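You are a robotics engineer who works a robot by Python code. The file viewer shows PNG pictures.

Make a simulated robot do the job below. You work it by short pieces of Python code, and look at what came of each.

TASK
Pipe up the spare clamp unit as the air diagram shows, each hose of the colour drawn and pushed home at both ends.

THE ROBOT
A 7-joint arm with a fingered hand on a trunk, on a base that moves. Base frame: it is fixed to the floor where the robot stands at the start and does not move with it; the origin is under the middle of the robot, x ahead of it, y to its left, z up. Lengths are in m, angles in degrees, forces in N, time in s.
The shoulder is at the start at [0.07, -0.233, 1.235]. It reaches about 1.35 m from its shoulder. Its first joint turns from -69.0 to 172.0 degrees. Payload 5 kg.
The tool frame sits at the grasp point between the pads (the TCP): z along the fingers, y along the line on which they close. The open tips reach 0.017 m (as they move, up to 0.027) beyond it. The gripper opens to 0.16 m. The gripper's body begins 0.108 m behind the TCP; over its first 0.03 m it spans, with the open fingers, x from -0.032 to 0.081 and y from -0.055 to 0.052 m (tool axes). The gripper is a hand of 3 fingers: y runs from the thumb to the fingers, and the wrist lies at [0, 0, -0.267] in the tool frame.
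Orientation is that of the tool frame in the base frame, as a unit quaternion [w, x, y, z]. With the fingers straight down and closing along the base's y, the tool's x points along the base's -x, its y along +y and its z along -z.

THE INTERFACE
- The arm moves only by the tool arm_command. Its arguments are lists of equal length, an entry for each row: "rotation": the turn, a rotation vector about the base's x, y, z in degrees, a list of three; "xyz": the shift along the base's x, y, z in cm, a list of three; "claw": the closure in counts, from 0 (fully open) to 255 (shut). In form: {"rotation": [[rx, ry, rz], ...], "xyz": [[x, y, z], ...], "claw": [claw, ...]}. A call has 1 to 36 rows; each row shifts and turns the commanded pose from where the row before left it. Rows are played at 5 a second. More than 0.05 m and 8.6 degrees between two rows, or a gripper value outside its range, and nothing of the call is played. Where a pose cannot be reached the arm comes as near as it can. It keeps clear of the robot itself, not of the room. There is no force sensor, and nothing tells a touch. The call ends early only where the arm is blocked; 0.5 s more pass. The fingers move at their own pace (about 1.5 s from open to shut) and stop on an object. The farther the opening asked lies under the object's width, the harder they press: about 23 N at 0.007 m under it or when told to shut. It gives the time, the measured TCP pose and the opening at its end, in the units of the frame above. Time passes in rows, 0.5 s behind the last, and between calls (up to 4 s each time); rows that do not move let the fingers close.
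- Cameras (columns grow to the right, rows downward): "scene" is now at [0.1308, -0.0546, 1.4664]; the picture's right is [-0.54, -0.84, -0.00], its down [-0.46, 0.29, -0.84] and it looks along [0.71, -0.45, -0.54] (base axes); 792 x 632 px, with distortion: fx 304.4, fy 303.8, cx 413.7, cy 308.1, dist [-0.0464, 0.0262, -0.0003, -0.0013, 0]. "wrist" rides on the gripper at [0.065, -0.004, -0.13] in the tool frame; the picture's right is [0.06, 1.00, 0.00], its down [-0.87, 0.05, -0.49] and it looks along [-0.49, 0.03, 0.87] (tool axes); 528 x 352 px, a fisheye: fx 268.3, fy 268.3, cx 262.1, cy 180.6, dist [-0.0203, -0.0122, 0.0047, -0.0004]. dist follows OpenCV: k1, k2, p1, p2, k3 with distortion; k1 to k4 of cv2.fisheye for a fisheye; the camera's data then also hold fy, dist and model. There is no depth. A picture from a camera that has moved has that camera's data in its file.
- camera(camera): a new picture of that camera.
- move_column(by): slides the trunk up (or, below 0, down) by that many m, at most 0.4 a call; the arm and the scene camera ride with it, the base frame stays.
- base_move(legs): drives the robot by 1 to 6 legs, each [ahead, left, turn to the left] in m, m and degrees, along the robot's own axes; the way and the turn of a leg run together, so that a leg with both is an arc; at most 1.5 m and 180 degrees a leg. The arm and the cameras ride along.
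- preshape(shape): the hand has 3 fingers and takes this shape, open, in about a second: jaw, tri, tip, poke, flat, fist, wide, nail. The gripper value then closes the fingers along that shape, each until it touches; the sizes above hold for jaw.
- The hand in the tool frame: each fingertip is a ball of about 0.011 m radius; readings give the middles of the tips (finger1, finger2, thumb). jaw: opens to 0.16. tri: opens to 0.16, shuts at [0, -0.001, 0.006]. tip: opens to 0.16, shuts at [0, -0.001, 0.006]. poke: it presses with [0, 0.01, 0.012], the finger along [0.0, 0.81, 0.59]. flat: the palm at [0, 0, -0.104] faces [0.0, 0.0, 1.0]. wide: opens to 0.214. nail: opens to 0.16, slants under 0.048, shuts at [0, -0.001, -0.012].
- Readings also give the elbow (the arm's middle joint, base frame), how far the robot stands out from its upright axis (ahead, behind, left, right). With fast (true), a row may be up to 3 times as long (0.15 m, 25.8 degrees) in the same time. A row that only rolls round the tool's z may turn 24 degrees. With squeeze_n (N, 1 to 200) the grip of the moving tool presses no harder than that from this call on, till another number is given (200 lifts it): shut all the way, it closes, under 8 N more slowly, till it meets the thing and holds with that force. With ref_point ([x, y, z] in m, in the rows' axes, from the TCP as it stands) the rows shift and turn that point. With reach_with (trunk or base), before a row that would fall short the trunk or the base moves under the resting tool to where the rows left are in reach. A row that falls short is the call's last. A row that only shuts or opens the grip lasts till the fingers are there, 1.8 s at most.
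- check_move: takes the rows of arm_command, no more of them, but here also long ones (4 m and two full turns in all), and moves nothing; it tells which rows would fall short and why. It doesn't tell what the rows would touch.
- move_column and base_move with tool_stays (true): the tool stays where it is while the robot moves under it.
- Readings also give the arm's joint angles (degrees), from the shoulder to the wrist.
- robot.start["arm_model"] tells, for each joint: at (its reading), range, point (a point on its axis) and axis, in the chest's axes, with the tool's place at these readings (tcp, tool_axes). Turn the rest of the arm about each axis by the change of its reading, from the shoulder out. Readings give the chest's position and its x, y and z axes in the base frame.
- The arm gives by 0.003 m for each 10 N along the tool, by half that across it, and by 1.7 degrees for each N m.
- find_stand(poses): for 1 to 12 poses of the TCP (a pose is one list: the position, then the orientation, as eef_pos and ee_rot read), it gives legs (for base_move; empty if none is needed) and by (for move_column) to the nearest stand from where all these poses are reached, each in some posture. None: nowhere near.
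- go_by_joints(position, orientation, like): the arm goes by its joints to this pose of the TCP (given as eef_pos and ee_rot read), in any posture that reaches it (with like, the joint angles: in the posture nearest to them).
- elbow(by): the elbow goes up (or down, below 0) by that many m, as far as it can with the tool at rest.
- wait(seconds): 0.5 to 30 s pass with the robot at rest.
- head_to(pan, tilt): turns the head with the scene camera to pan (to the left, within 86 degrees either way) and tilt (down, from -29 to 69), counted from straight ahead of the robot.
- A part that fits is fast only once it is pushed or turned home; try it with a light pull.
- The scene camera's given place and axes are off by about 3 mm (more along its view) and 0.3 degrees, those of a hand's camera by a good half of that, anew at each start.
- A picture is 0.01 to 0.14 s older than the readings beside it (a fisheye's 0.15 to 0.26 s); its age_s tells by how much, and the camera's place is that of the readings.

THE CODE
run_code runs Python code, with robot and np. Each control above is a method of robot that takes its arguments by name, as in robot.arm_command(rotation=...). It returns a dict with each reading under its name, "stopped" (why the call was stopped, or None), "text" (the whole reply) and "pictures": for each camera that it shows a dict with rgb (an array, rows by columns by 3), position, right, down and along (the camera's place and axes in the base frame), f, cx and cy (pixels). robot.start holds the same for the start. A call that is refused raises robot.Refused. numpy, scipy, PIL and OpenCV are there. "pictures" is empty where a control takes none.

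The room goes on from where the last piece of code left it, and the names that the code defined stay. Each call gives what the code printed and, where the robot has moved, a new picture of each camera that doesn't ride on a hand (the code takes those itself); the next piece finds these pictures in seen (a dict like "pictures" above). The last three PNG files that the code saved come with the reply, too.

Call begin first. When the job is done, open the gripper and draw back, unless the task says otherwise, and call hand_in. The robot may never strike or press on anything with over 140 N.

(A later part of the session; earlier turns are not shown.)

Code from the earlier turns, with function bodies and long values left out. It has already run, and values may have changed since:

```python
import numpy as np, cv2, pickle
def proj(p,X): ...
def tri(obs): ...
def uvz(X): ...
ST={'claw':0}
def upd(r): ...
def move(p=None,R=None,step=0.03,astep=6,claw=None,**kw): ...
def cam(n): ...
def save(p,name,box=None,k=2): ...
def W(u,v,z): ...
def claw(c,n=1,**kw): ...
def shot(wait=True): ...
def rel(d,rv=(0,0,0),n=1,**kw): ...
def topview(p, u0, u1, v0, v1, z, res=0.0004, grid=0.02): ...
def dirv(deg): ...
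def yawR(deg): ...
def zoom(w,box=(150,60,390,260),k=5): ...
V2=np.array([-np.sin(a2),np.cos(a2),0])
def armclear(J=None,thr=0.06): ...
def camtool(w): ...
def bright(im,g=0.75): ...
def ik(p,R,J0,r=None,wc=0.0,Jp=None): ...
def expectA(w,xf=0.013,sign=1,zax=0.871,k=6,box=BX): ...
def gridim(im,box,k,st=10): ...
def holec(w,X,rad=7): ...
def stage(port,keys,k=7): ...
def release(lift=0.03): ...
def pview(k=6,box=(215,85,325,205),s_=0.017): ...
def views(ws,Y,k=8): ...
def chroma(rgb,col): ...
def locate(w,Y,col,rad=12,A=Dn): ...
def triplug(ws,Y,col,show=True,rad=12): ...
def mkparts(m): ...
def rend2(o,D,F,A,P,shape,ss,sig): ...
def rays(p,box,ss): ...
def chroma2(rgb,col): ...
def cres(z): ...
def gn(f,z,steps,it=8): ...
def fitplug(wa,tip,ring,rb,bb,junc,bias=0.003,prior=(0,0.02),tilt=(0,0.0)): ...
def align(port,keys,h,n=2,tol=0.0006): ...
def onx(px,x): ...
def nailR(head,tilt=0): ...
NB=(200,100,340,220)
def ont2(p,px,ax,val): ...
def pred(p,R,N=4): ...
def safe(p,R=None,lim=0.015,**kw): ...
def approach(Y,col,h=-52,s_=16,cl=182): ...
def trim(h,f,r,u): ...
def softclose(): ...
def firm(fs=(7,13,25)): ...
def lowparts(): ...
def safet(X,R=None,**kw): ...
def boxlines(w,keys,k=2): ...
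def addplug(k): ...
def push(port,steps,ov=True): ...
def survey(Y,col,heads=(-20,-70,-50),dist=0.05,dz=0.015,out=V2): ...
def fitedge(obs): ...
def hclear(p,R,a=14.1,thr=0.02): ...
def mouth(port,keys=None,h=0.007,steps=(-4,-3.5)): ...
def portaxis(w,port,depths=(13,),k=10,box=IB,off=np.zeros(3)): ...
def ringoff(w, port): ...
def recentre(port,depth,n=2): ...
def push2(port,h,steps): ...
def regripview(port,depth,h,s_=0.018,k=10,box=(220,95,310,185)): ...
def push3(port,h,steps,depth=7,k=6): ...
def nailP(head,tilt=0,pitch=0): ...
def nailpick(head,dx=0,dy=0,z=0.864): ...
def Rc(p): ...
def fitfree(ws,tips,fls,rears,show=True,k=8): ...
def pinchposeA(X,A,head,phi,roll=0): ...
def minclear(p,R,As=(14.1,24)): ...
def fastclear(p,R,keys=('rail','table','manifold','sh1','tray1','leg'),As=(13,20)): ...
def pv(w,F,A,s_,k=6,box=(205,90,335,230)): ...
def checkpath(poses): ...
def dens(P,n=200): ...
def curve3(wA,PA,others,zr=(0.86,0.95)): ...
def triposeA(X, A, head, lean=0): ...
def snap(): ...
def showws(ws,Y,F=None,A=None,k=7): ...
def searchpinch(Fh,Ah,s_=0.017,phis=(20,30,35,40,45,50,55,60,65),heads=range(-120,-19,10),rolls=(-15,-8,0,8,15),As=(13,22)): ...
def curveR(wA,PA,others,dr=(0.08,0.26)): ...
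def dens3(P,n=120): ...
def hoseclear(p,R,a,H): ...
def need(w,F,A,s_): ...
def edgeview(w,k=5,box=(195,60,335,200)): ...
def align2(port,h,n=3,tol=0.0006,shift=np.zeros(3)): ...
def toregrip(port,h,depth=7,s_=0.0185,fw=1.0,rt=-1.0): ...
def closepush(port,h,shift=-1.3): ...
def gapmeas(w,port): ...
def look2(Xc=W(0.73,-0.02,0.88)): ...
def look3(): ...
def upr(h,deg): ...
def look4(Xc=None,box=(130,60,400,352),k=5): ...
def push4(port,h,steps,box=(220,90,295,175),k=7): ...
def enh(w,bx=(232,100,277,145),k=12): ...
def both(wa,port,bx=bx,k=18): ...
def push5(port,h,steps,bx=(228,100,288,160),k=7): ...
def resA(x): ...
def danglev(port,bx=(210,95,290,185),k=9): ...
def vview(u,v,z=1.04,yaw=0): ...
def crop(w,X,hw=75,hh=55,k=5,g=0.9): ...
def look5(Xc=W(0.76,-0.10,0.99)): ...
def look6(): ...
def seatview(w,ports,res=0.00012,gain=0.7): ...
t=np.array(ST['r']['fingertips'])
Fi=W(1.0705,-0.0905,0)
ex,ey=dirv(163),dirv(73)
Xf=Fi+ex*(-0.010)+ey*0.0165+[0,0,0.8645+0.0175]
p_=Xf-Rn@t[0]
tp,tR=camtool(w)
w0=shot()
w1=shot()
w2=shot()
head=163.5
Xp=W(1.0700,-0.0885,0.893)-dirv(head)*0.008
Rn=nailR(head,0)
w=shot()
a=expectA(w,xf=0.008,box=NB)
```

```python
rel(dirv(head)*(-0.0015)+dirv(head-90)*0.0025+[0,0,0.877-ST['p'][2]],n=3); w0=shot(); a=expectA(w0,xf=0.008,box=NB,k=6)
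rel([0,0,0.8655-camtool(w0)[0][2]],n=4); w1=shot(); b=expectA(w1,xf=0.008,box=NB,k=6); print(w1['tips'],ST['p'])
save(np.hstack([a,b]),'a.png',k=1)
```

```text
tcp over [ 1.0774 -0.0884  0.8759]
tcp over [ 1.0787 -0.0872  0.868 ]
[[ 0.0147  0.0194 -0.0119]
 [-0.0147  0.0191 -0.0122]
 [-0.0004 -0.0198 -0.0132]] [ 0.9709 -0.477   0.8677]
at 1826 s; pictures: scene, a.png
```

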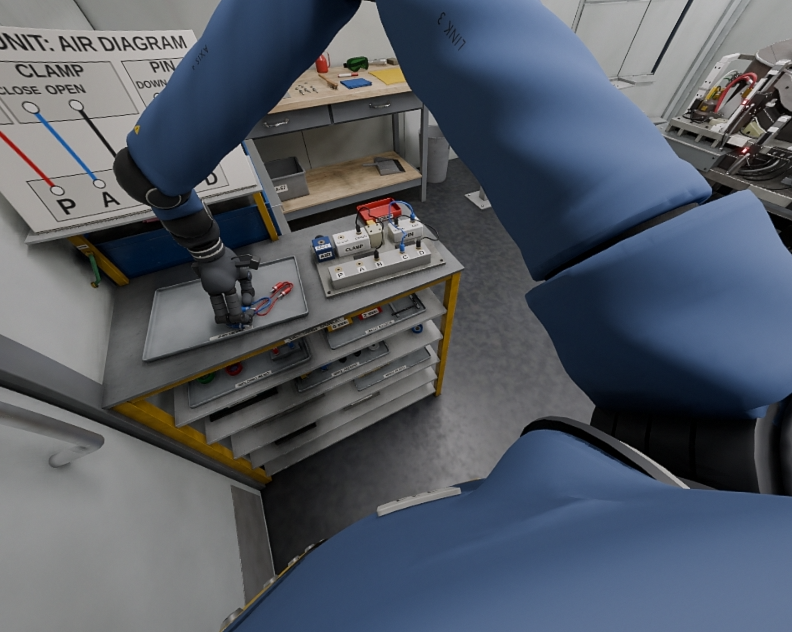

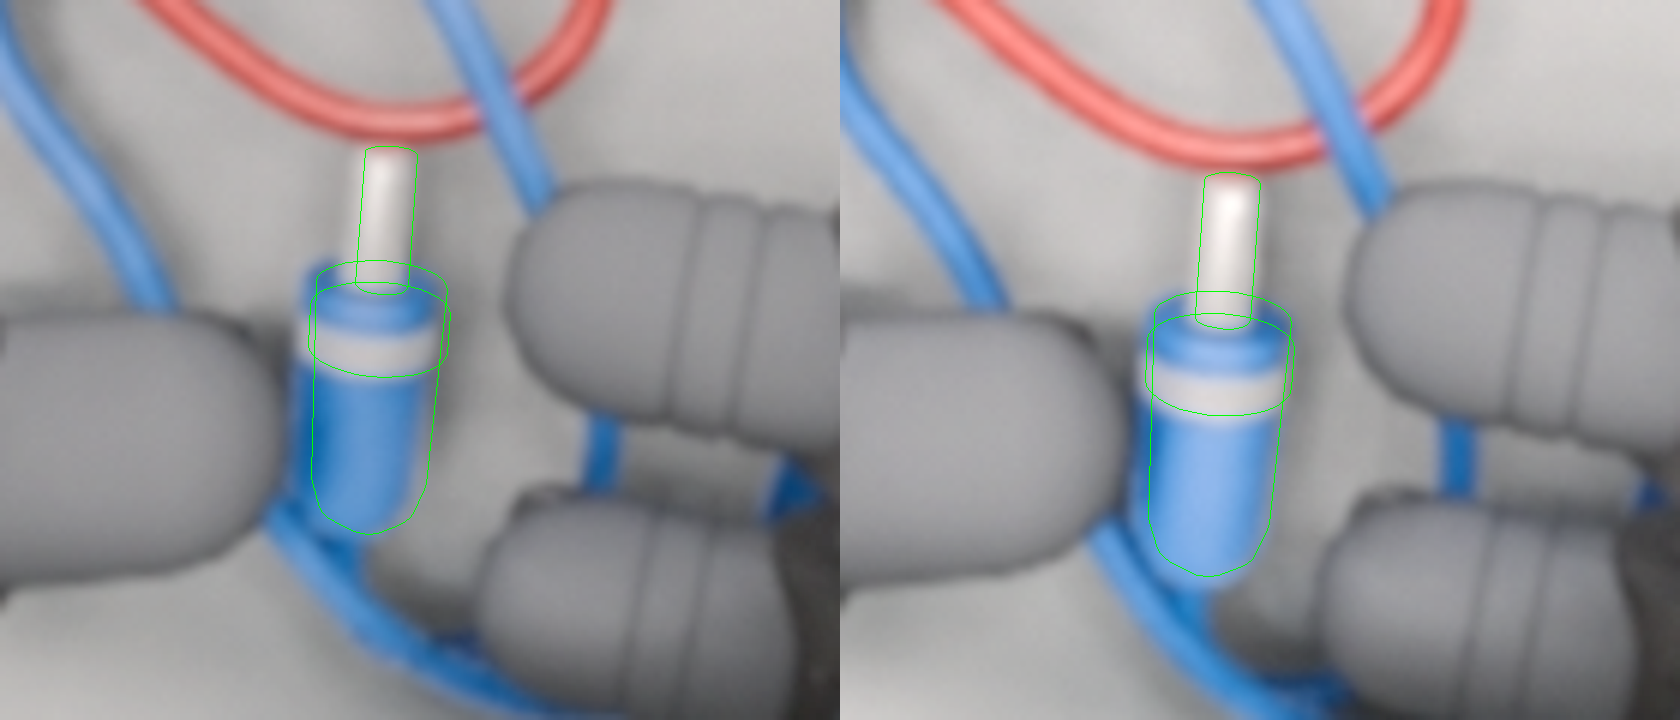

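```python
claw(255,n=2,squeeze_n=5); w2=shot(); a=expectA(w2,xf=0.008,box=NB,k=4)
rel([0,0,0.024],n=3); w3=shot(); b=bright(zoom(w3,NB,4)); claw(255,n=2,squeeze_n=10); w4=shot()
save(np.hstack([a,b,bright(zoom(w4,(150,40,430,280),2))]),'a.png',k=1)
```

```text
claw 255 w 0.0042 [[0.0152, 0.011, -0.0115], [-0.0154, 0.0144, -0.0114], [0.0001, -0.0142, -0.0121]]
tcp over [ 1.0789 -0.0878  0.8681]
claw 255 w 0.0032 [[0.0148, 0.0108, -0.0122], [-0.0146, 0.014, -0.0117], [-0.0006, -0.0138, -0.0135]]
at 1831 s; pictures: scene, a.png
```

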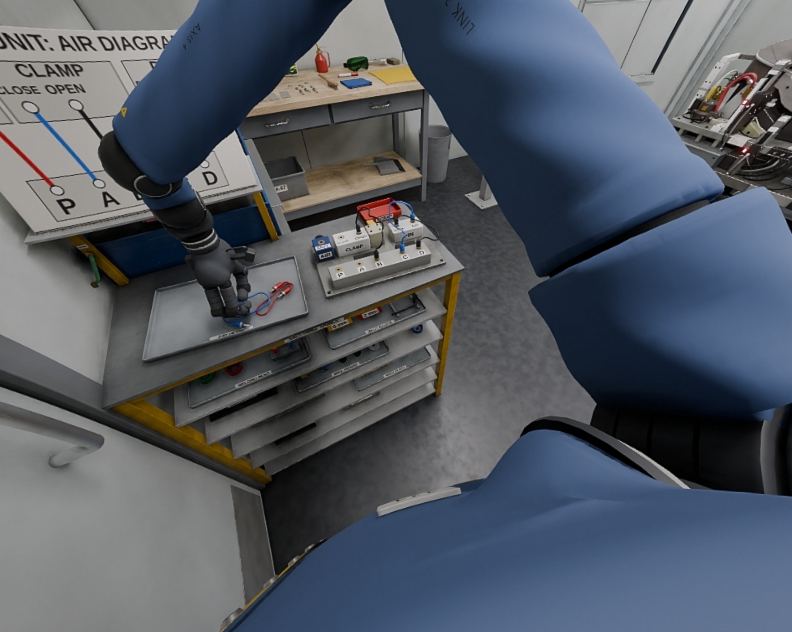

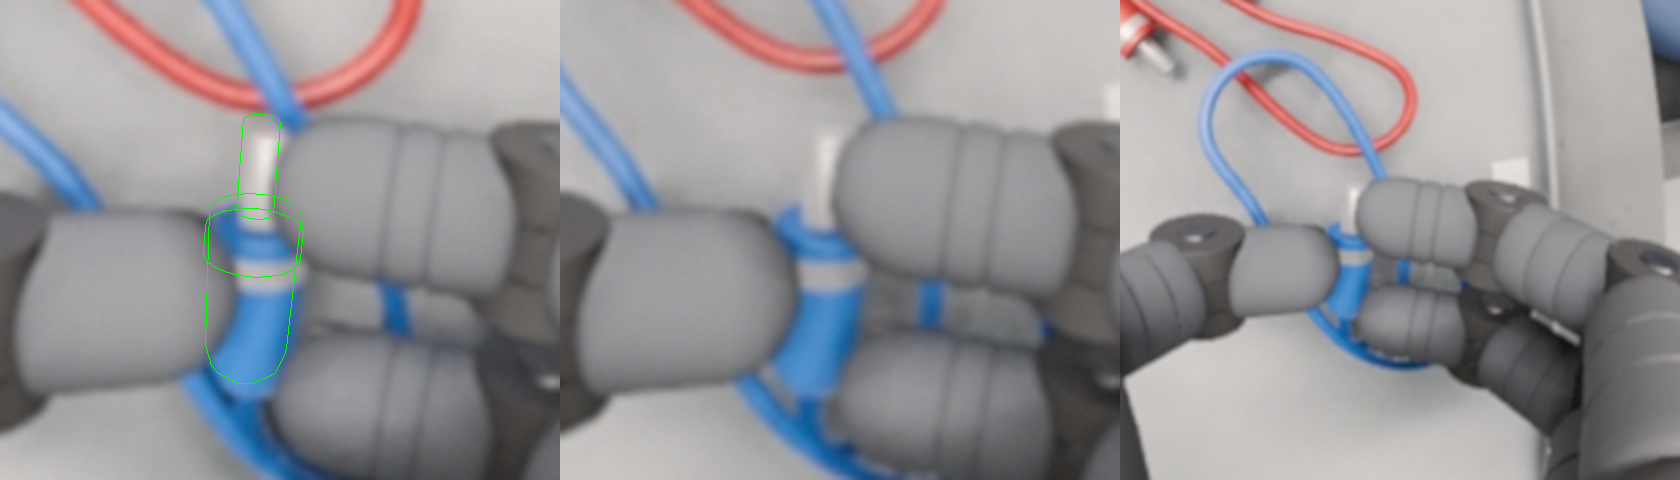

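```python
def look7(dz=0.08):
    w=shot(); s=cam('scene'); q=proj(s,ST['p']-[0,0,dz]).astype(int); q=np.clip(q,60,[730,570])
    return np.vstack([bright(zoom(w,(130,40,400,300),2),0.8),bright(zoom(s,(q[0]-54,q[1]-54,q[0]+54,q[1]+54),5),0.7)])
ims=[]
for X,y in [(W(1.08,-0.085,0.95),73),(W(1.085,-0.07,1.01),60),(W(1.085,-0.04,1.06),40)]:
    safe(X,yawR(y),step=0.012,astep=4); ims.append(look7())
save(np.hstack(ims),'a.png',k=1)
```

```text
at [ 0.9765 -0.4753  0.9505] err mm [ 2.8 -0.4  0.5] deg 0.4 w 0.003 J [122.6, 0.2, -125.2, 97.9, -51.5, 27.2, 25.1]
at [ 0.9842 -0.4627  1.0096] err mm [ 0.4  0.1 -0.4] deg 0.3 w 0.003 J [125.5, 1.8, -121.2, 98.5, -55.5, 31.1, 37.6]
at [ 0.9941 -0.4373  1.0598] err mm [-0.7 -2.4 -0.2] deg 0.2 w 0.003 J [127.7, 3.9, -115.8, 101.4, -60.3, 32.2, 58.7]
at 1837 s; pictures: scene, a.png
```

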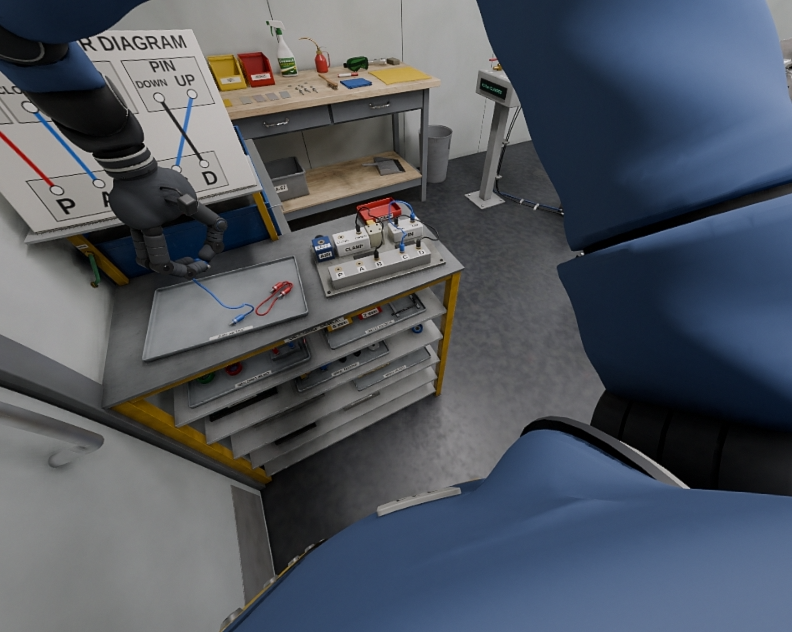

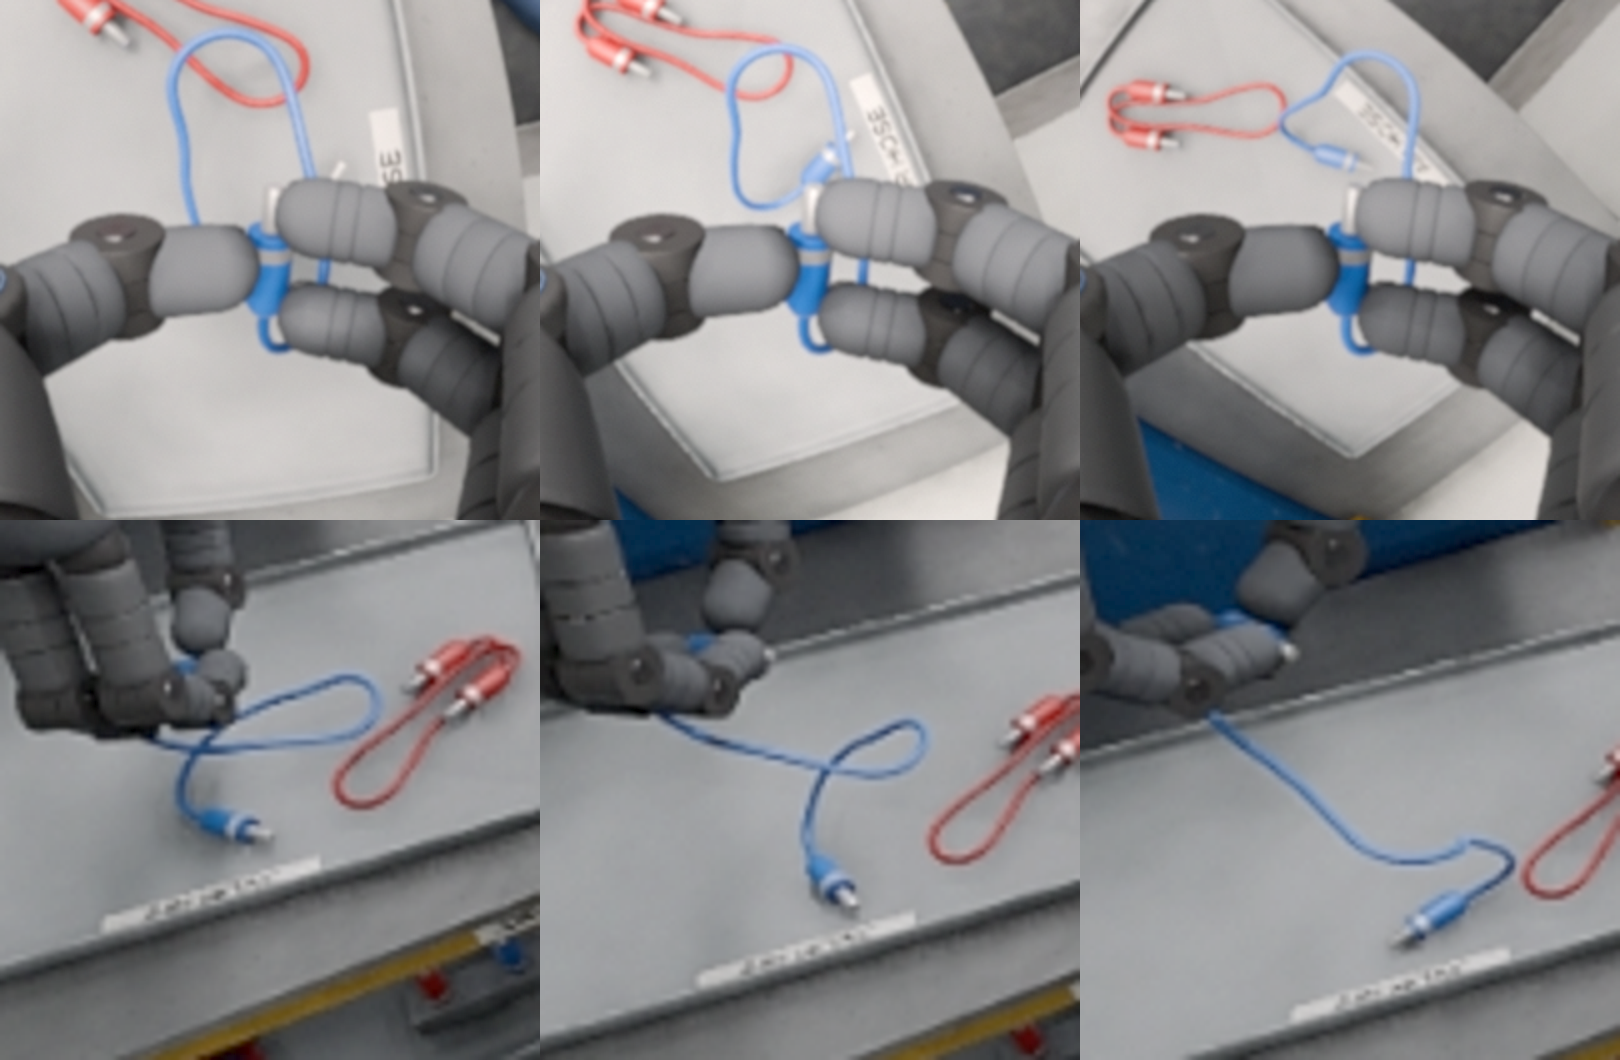

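```python
ims=[]
for X,y in [(W(1.07,0.0,1.12),15),(W(1.05,0.02,1.17),-5),(W(0.97,0.0,1.20),-5)]:
    safe(X,yawR(y),step=0.012,astep=4); ims.append(look7(0.15))
save(np.hstack(ims),'a.png',k=1)
```

```text
pred {'wshelf': 0.047} [ 130.    8. -110.  105.  -66.   34.   84.]
at [ 0.9954 -0.3906  1.1207] err mm [-0.1  1.6  0.7] deg 0.5 w 0.003 J [130.2, 7.6, -109.0, 105.9, -66.3, 34.1, 85.0]
at [ 0.9848 -0.3667  1.1694] err mm [ 0.5 -0.5 -0.6] deg 0.4 w 0.003 J [132.0, 10.7, -105.1, 107.2, -70.3, 37.3, 103.7]
at [ 0.9029 -0.3561  1.1997] err mm [ 0.4 -0.6 -0.3] deg 0.4 w 0.003 J [137.4, 16.7, -110.9, 109.0, -69.5, 40.6, 97.8]
at 1847 s; pictures: scene, a.png
```

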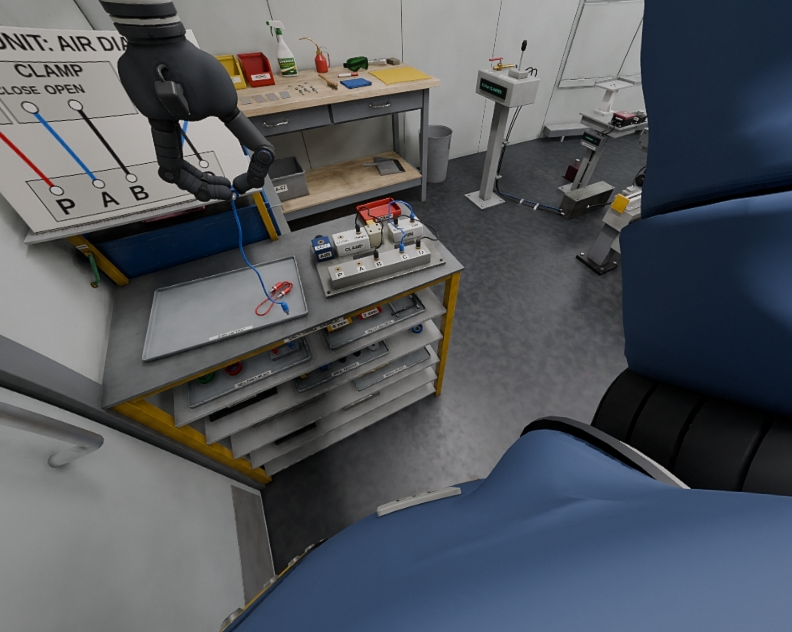

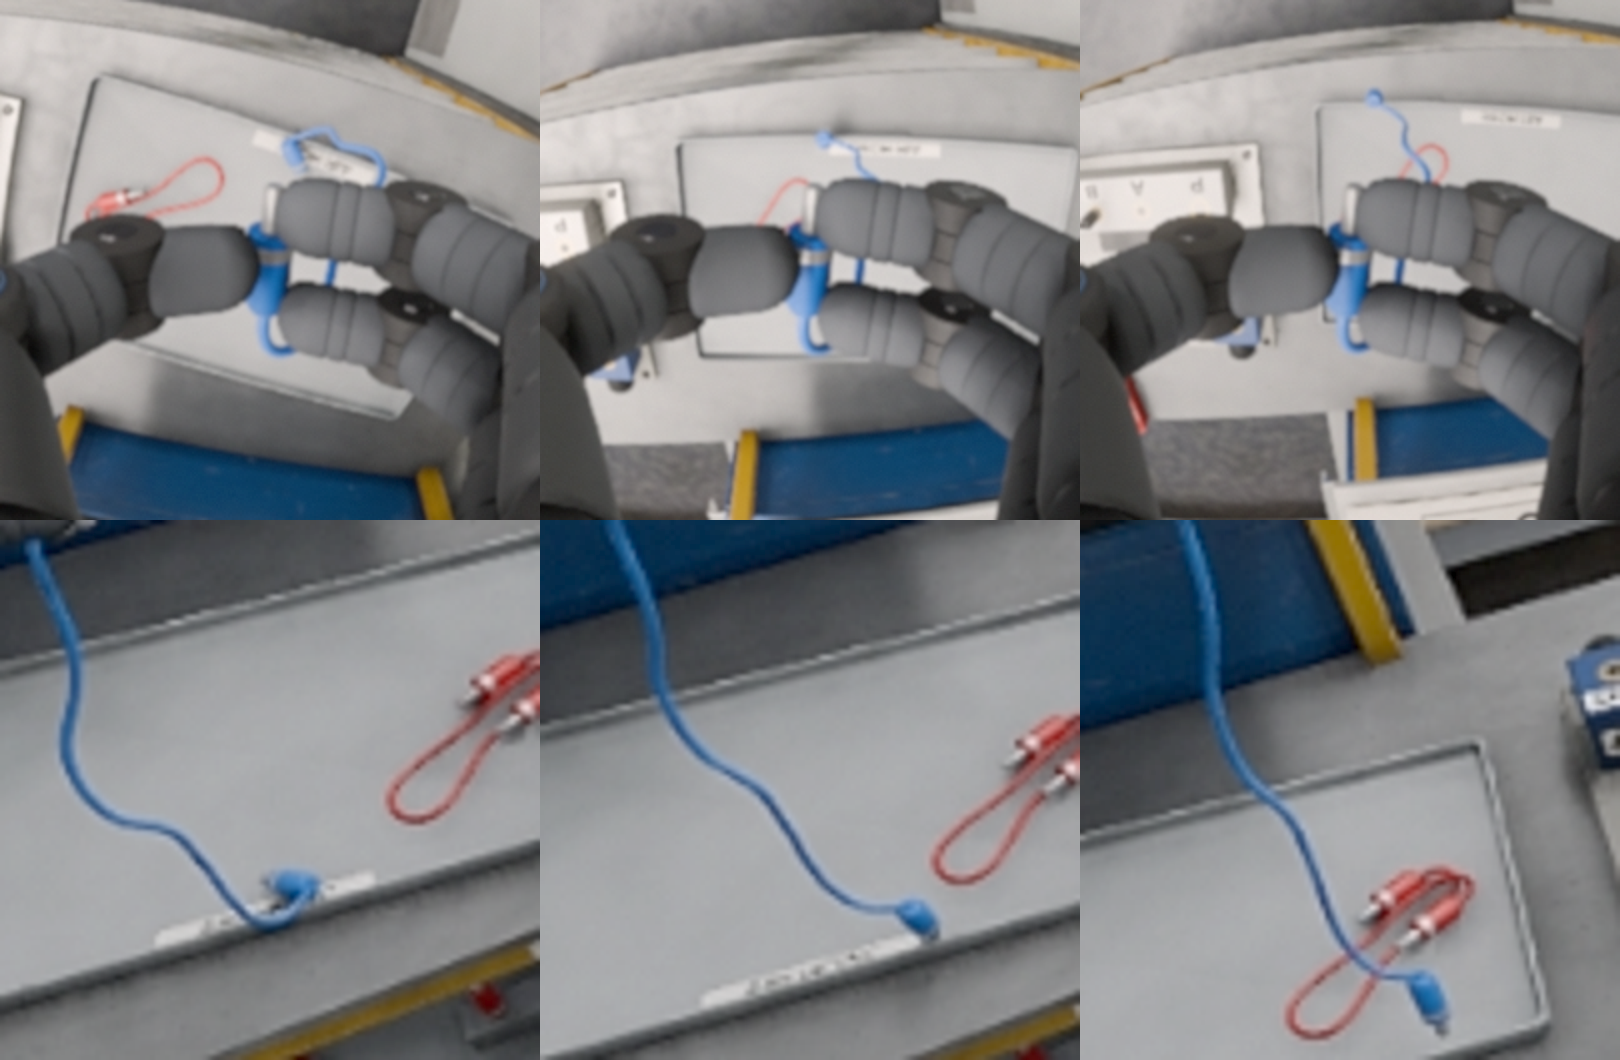

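```python
w=shot(); s=cam('scene')
Yb,r_=tri([(w,np.array([277,88.5])),(s,np.array([286.,308.]))]); off=uvz(Yb-ST['p']); print(uvz(Yb),off,r_)
Xt=W(0.81-off[0],-0.137-off[1],0.955-off[2]); print(uvz(Xt))
safe(W(0.93,-0.02,Xt[2]),yawR(-5),step=0.015); safe(Xt,yawR(-5),step=0.012); robot.wait(seconds=1.5)
w=shot(); s=cam('scene'); q=proj(s,W(0.81,-0.137,0.95)).astype(int)
save(np.hstack([gridim(bright(zoom(w,(200,40,340,180),5),0.9),(200,40,340,180),5),gridim(bright(zoom(s,(q[0]-50,q[1]-50,q[0]+50,q[1]+50),7),0.8),(q[0]-50,q[1]-50,q[0]+50,q[1]+50),7)]),'a.png',k=1)
```

```text
[ 0.983  -0.0068  0.9208] [ 0.0141 -0.0054 -0.279 ] [array([-4.7,  0.8]), array([-3.2,  1.3])]
[ 0.7959 -0.1316  1.234 ]
at [ 0.858  -0.3572  1.2358] err mm [0.  2.3 1.8] deg 0.4 w 0.003 J [140.5, 19.1, -113.3, 106.7, -71.9, 43.7, 91.2]
at [ 0.6928 -0.4147  1.2328] err mm [ 0.5 -0.5 -1.2] deg 0.3 w 0.0027 J [140.5, 23.5, -125.7, 96.3, -73.9, 43.2, 70.5]
at 1857 s; pictures: scene, a.png
```

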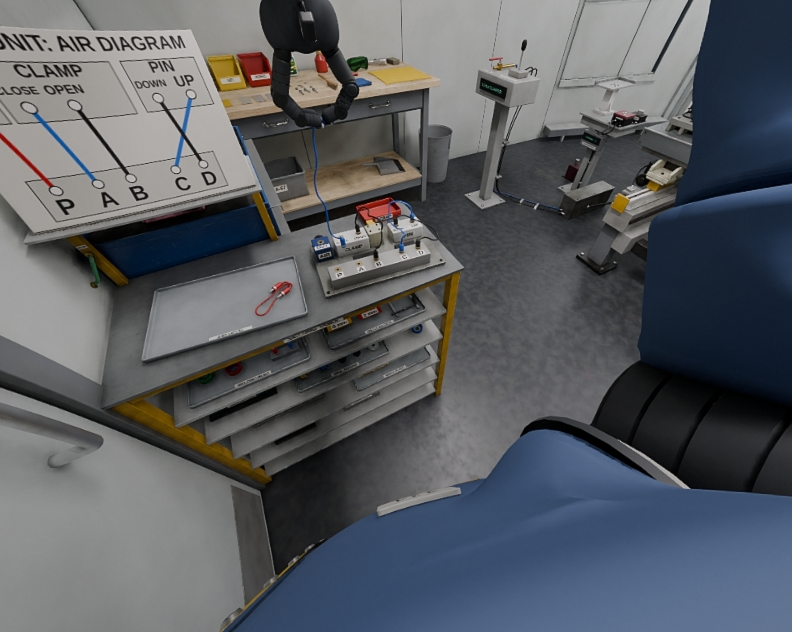

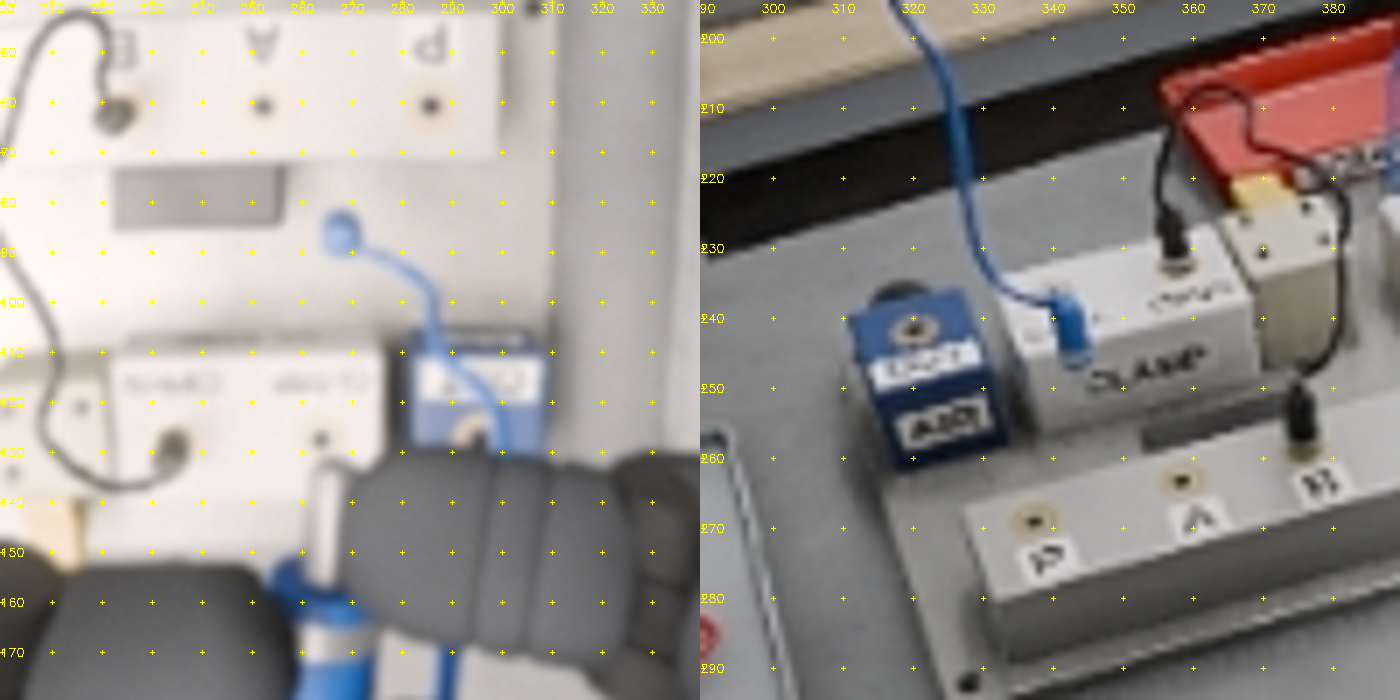

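```python
Yb,r_=tri([(w,np.array([267.5,86.])),(s,np.array([342.5,242.]))]); print(uvz(Yb),r_)
d=W(0.812,-0.135,Yb[2])-Yb; rel(d,n=3); robot.wait(seconds=1)
rel([0,0,0.895-Yb[2]],n=7)
def look8(Xc=W(0.81,-0.06,0.90)):
    w=shot(); s=cam('scene'); q=proj(s,Xc).astype(int)
    return np.vstack([bright(zoom(w,(130,20,400,330),2),0.8),bright(zoom(s,(q[0]-45,q[1]-50,q[0]+45,q[1]+45),6),0.7)])
ims=[look8()]; print(uvz(ST['p']))
for X in (W(0.81,-0.085,1.115),W(0.82,-0.02,1.06)):
    safe(X,yawR(0),step=0.012); ims.append(look8())
save(np.hstack(ims),'a.png',k=1)
```

```text
[ 0.8049 -0.1327  0.9622] [array([-1.2, -0.2]), array([-0.8,  0.1])]
[ 0.8041 -0.1368  1.1673]
at [ 0.7245 -0.3757  1.1131] err mm [ 2.   0.3 -1.9] deg 0.5 w 0.0023 J [134.6, 27.1, -124.2, 109.1, -66.4, 33.2, 78.2]
at [ 0.7546 -0.3171  1.0604] err mm [-1.   2.   0.4] deg 0.4 w 0.0023 J [132.8, 29.1, -122.5, 119.6, -64.2, 27.1, 87.1]
at 1866 s; pictures: scene, a.png
```

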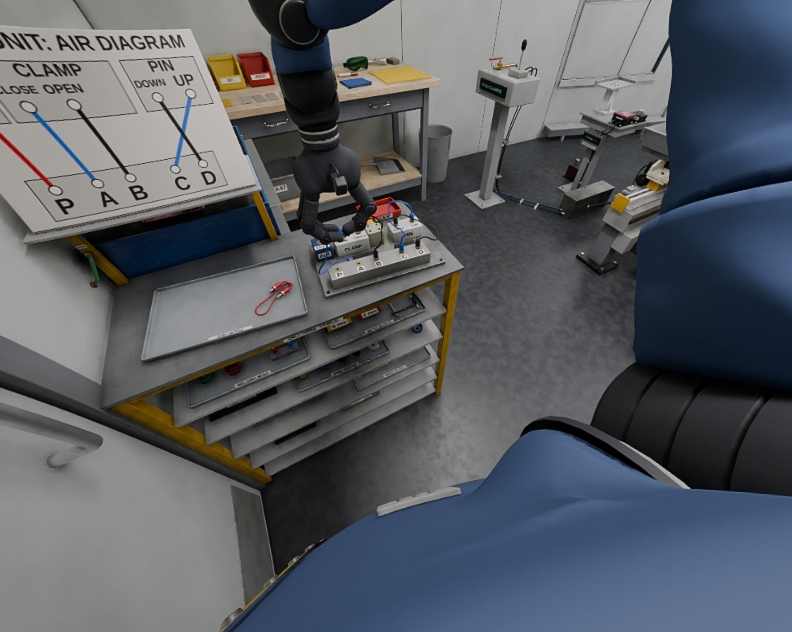

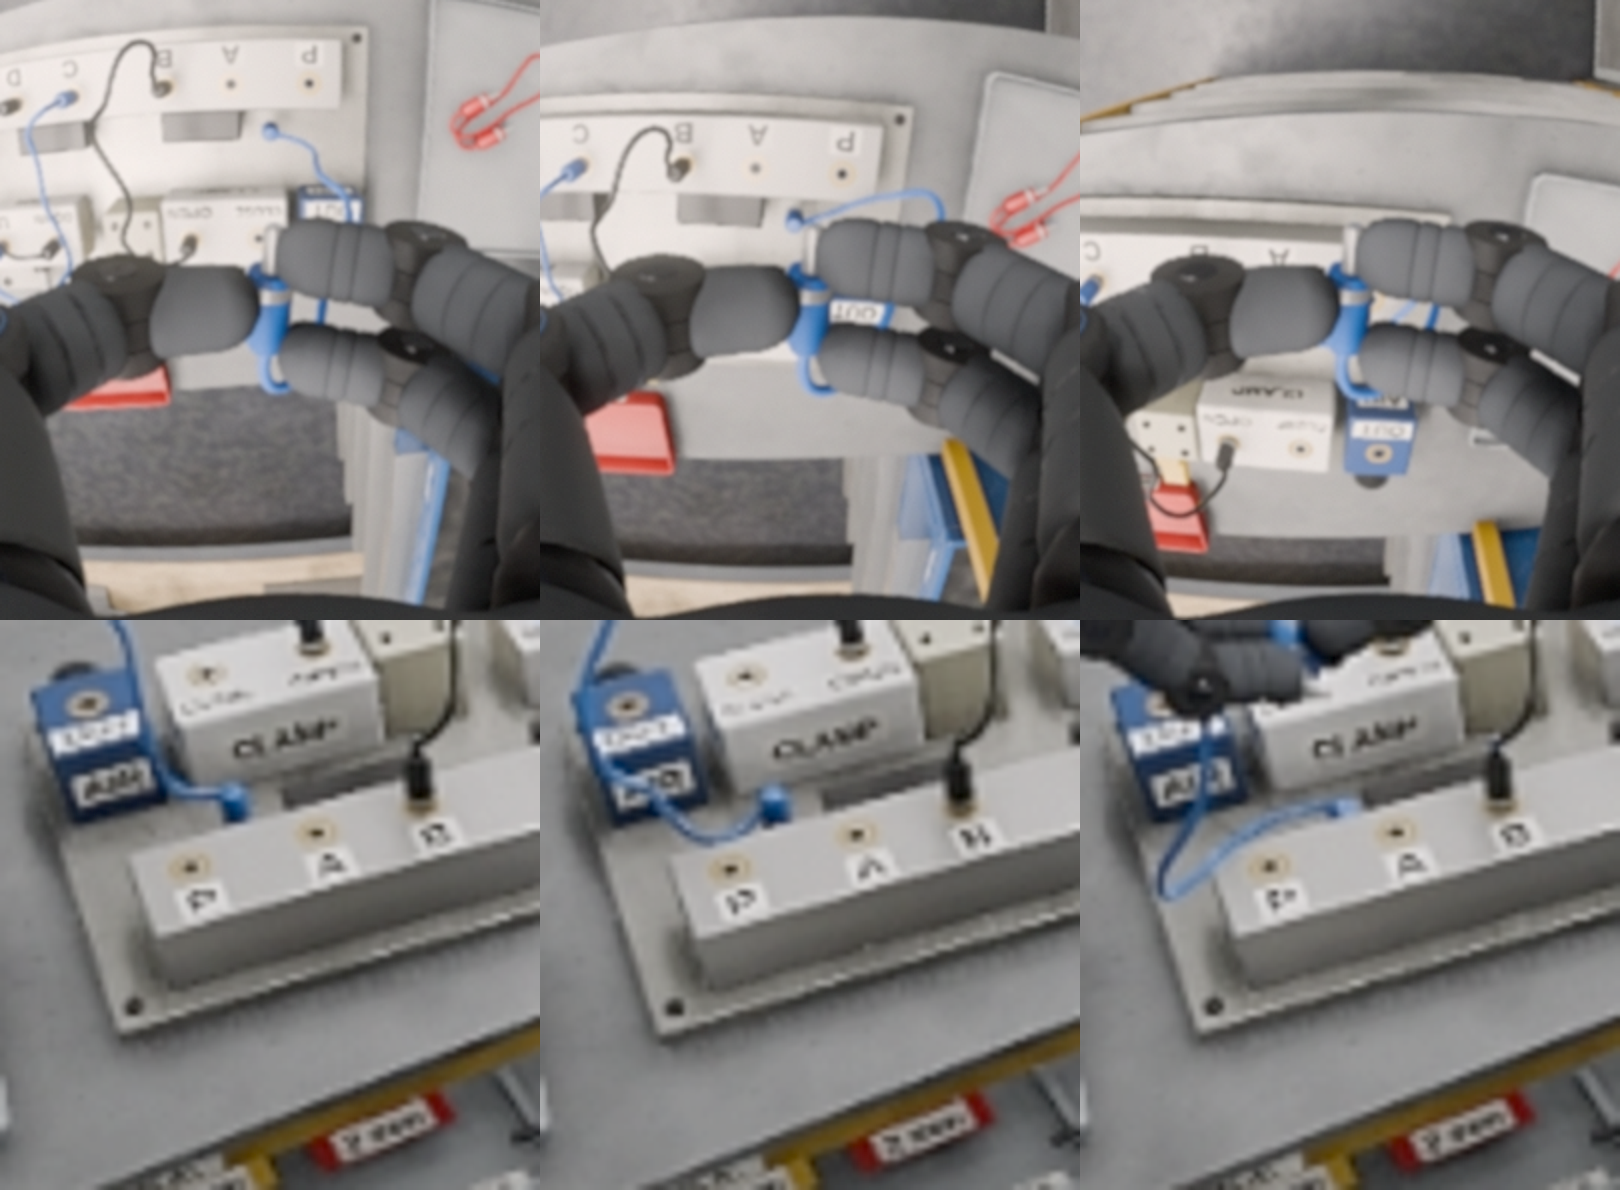

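```python
ims=[]
for X in (W(0.775,0.035,1.045),W(0.77,0.07,0.97),W(0.775,0.07,0.90)):
    safe(X,yawR(4.4),step=0.01); ims.append(look8())
save(np.hstack(ims),'a.png',k=1)
```

```text
at [ 0.7352 -0.2518  1.0451] err mm [ 1.3 -0.3  0.1] deg 0.2 w 0.0023 J [134.3, 34.7, -123.4, 127.9, -64.0, 24.3, 85.1]
at [ 0.7412 -0.2194  0.9684] err mm [-0.9 -2.3 -1.6] deg 0.5 w 0.0023 J [129.1, 35.3, -125.9, 133.3, -61.2, 15.4, 88.4]
at [ 0.747  -0.2171  0.9019] err mm [0.3 1.8 1.9] deg 0.3 w 0.0021 J [120.6, 34.8, -124.9, 133.2, -62.0, 7.1, 89.5]
at 1874 s; pictures: scene, a.png
```

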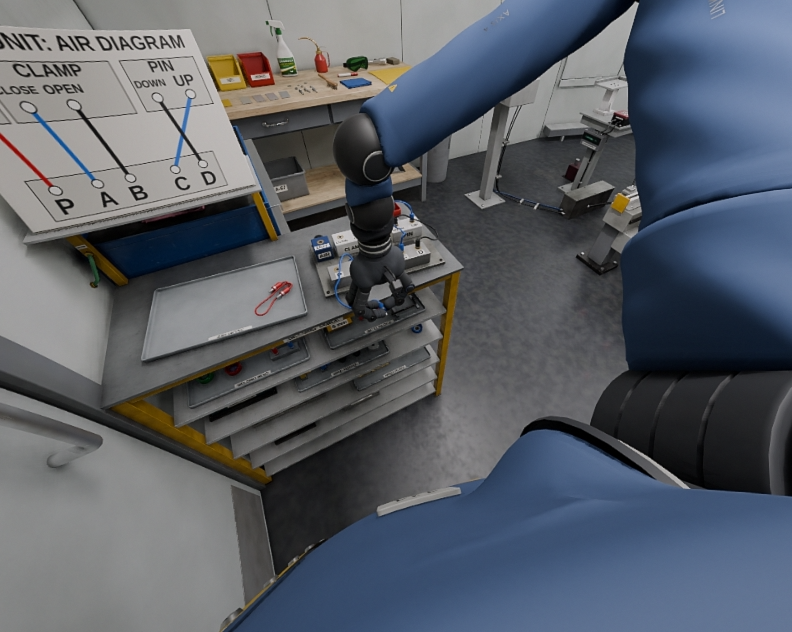

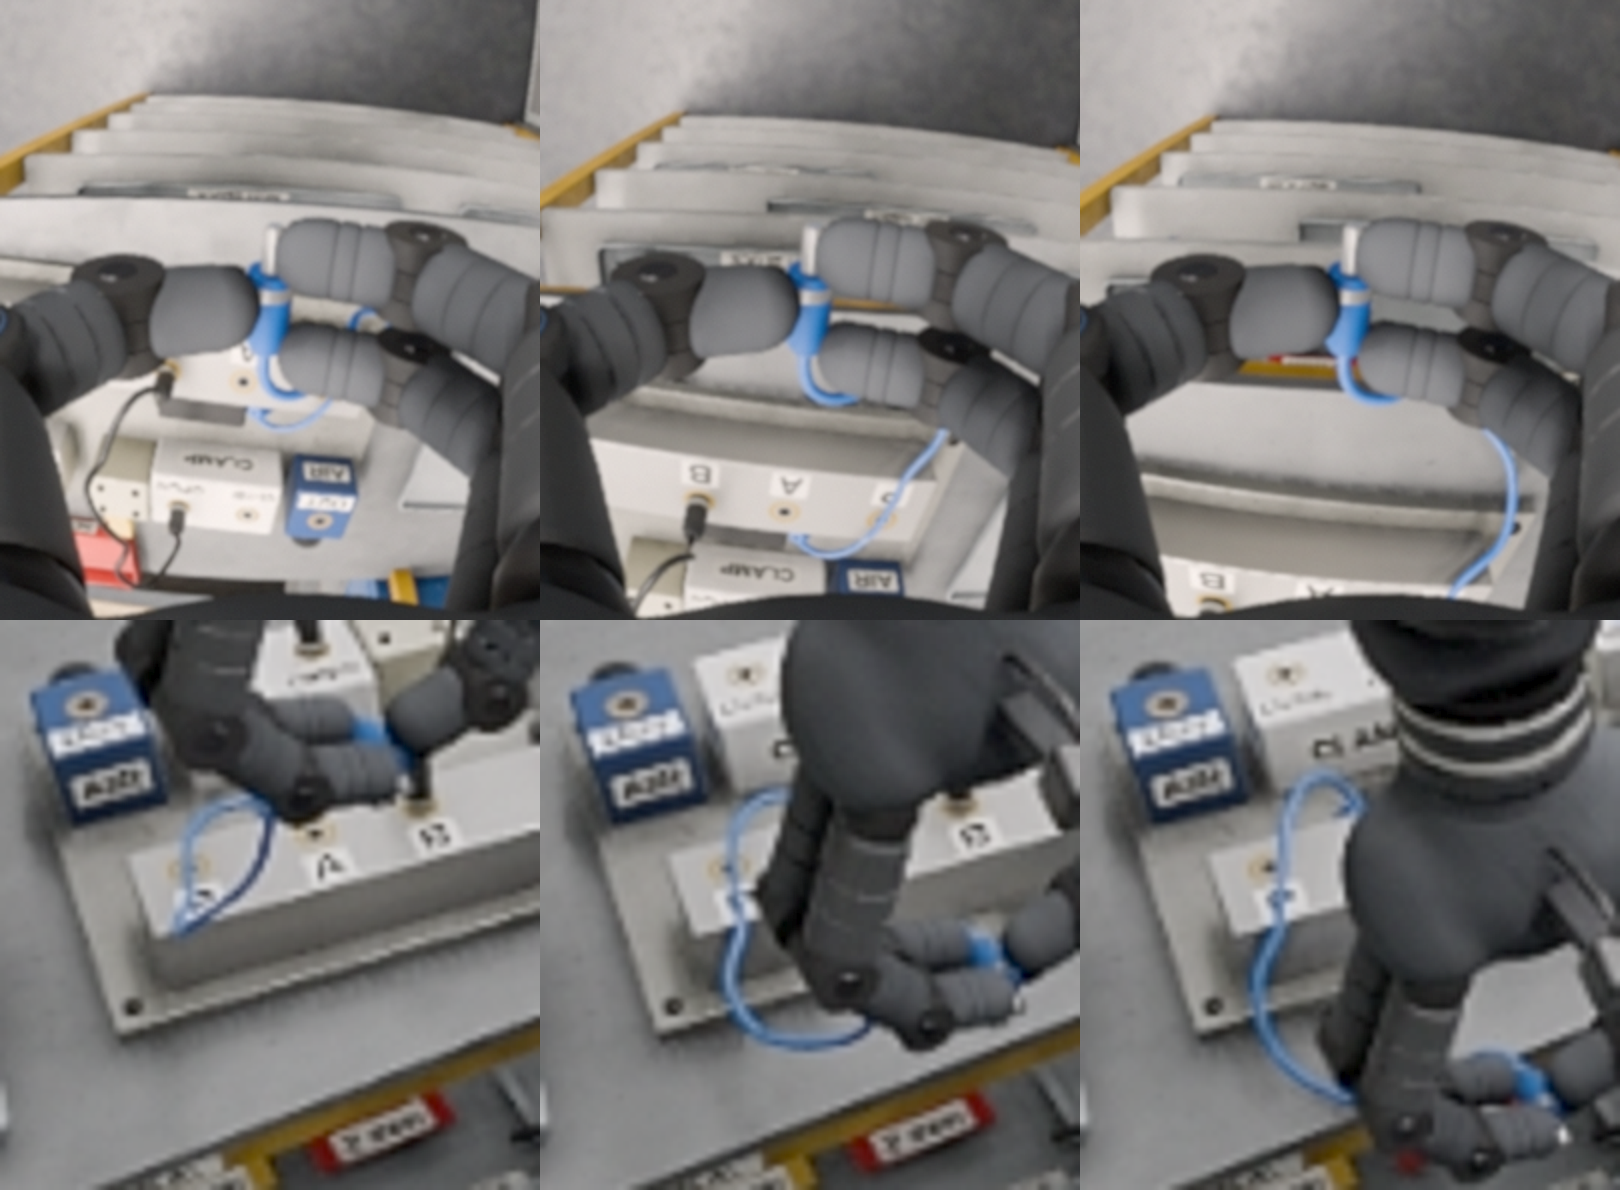

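```python
ims=[]
for X in (W(0.765,0.06,0.85),W(0.765,0.054,0.81),W(0.775,0.054,0.785)):
    safe(X,yawR(4.4),step=0.008); ims.append(look8())
save(np.hstack(ims),'a.png',k=1)
```

```text
at [ 0.7336 -0.2237  0.8486] err mm [-0.2  0.8 -1.4] deg 0.2 w 0.0021 J [115.3, 35.4, -126.8, 130.7, -60.8, 2.0, 86.2]
at [ 0.7321 -0.2312  0.8115] err mm [ 0.5 -1.1  1.5] deg 0.2 w 0.0021 J [109.7, 35.8, -125.2, 128.4, -62.1, -1.6, 84.2]
at [ 0.7404 -0.2331  0.7842] err mm [-0.5  0.7 -0.8] deg 0.2 w 0.0021 J [106.9, 34.5, -125.4, 127.3, -61.3, -3.9, 84.5]
at 1880 s; pictures: scene, a.png
```

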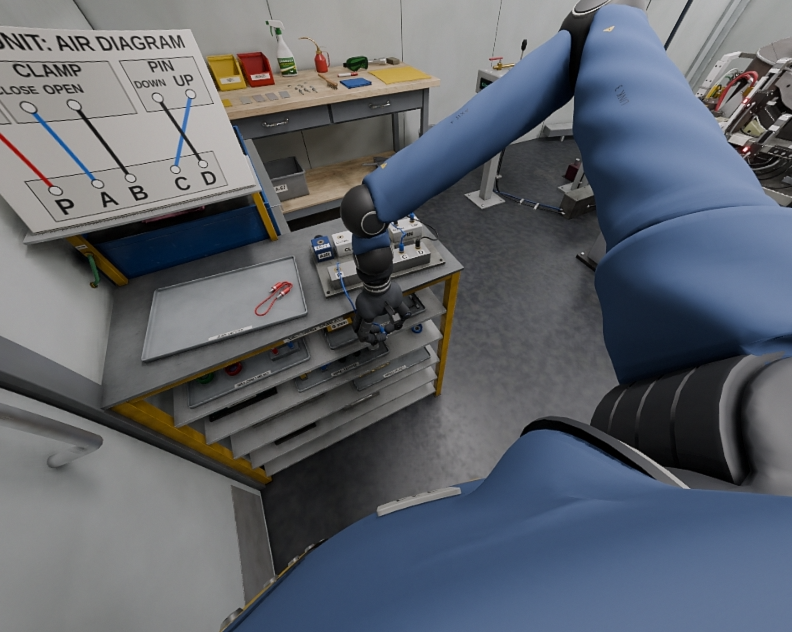

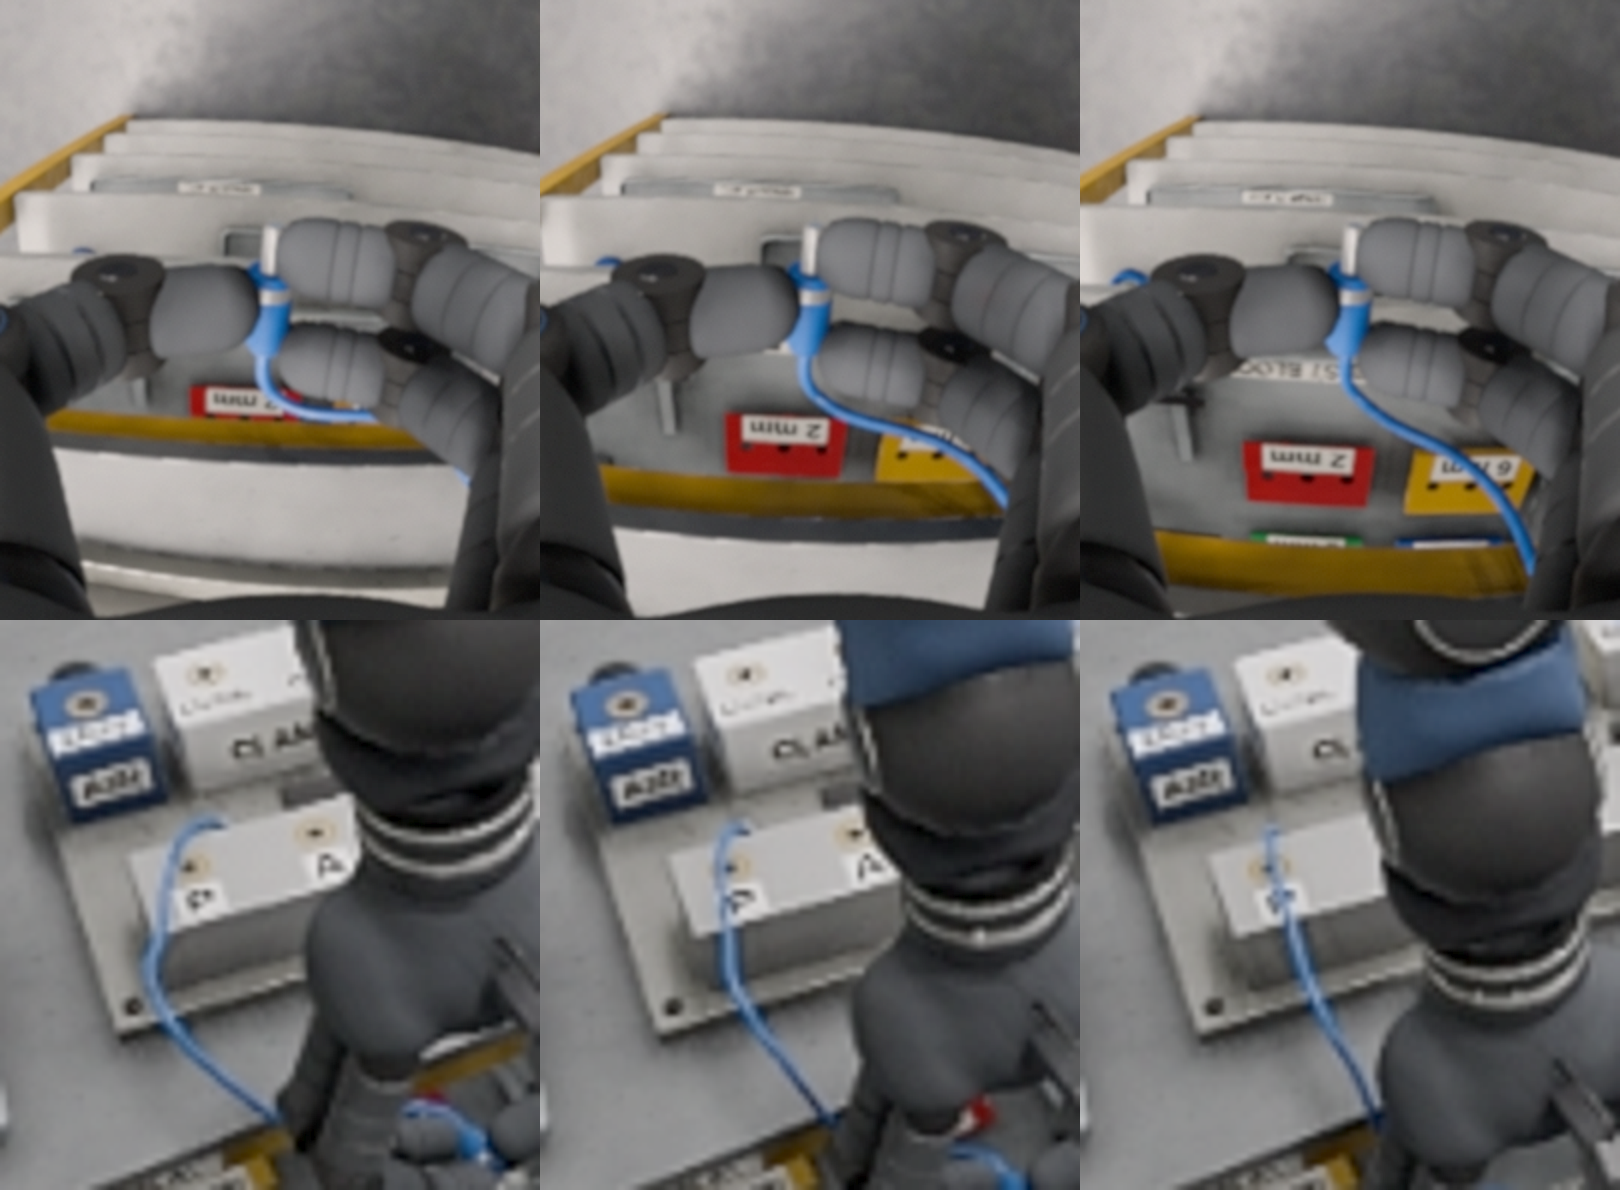

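```python
safe(W(0.792,0.054,0.778),yawR(4.4),step=0.008)
claw(238); claw(222); claw(200); ims=[look8(W(0.81,-0.03,0.85))]
rel(V2*0.03+[0,0,0.02],n=3); rel(V2*0.01+[0,0,0.05],n=3); ims.append(look8(W(0.81,-0.03,0.85))); wv6=shot(); sv6=cam('scene')
save(np.hstack(ims),'a.png',k=1)
```

```text
at [ 0.7575 -0.239   0.7786] err mm [0.8 1.  0.6] deg 0.5 w 0.0021 J [106.4, 32.4, -125.2, 127.0, -60.8, -4.6, 86.3]
claw 238 w 0.0087 [[0.0157, 0.0158, -0.0111], [-0.0141, 0.0162, -0.0106], [-0.0001, -0.0186, -0.0138]]
claw 222 w 0.0201 [[0.015, 0.0206, -0.0108], [-0.0154, 0.0209, -0.0116], [0.0004, -0.0228, -0.0133]]
claw 200 w 0.0326 [[0.0151, 0.0271, -0.0126], [-0.0151, 0.0281, -0.0118], [0.0005, -0.029, -0.0128]]
at 1888 s; pictures: scene, a.png
```

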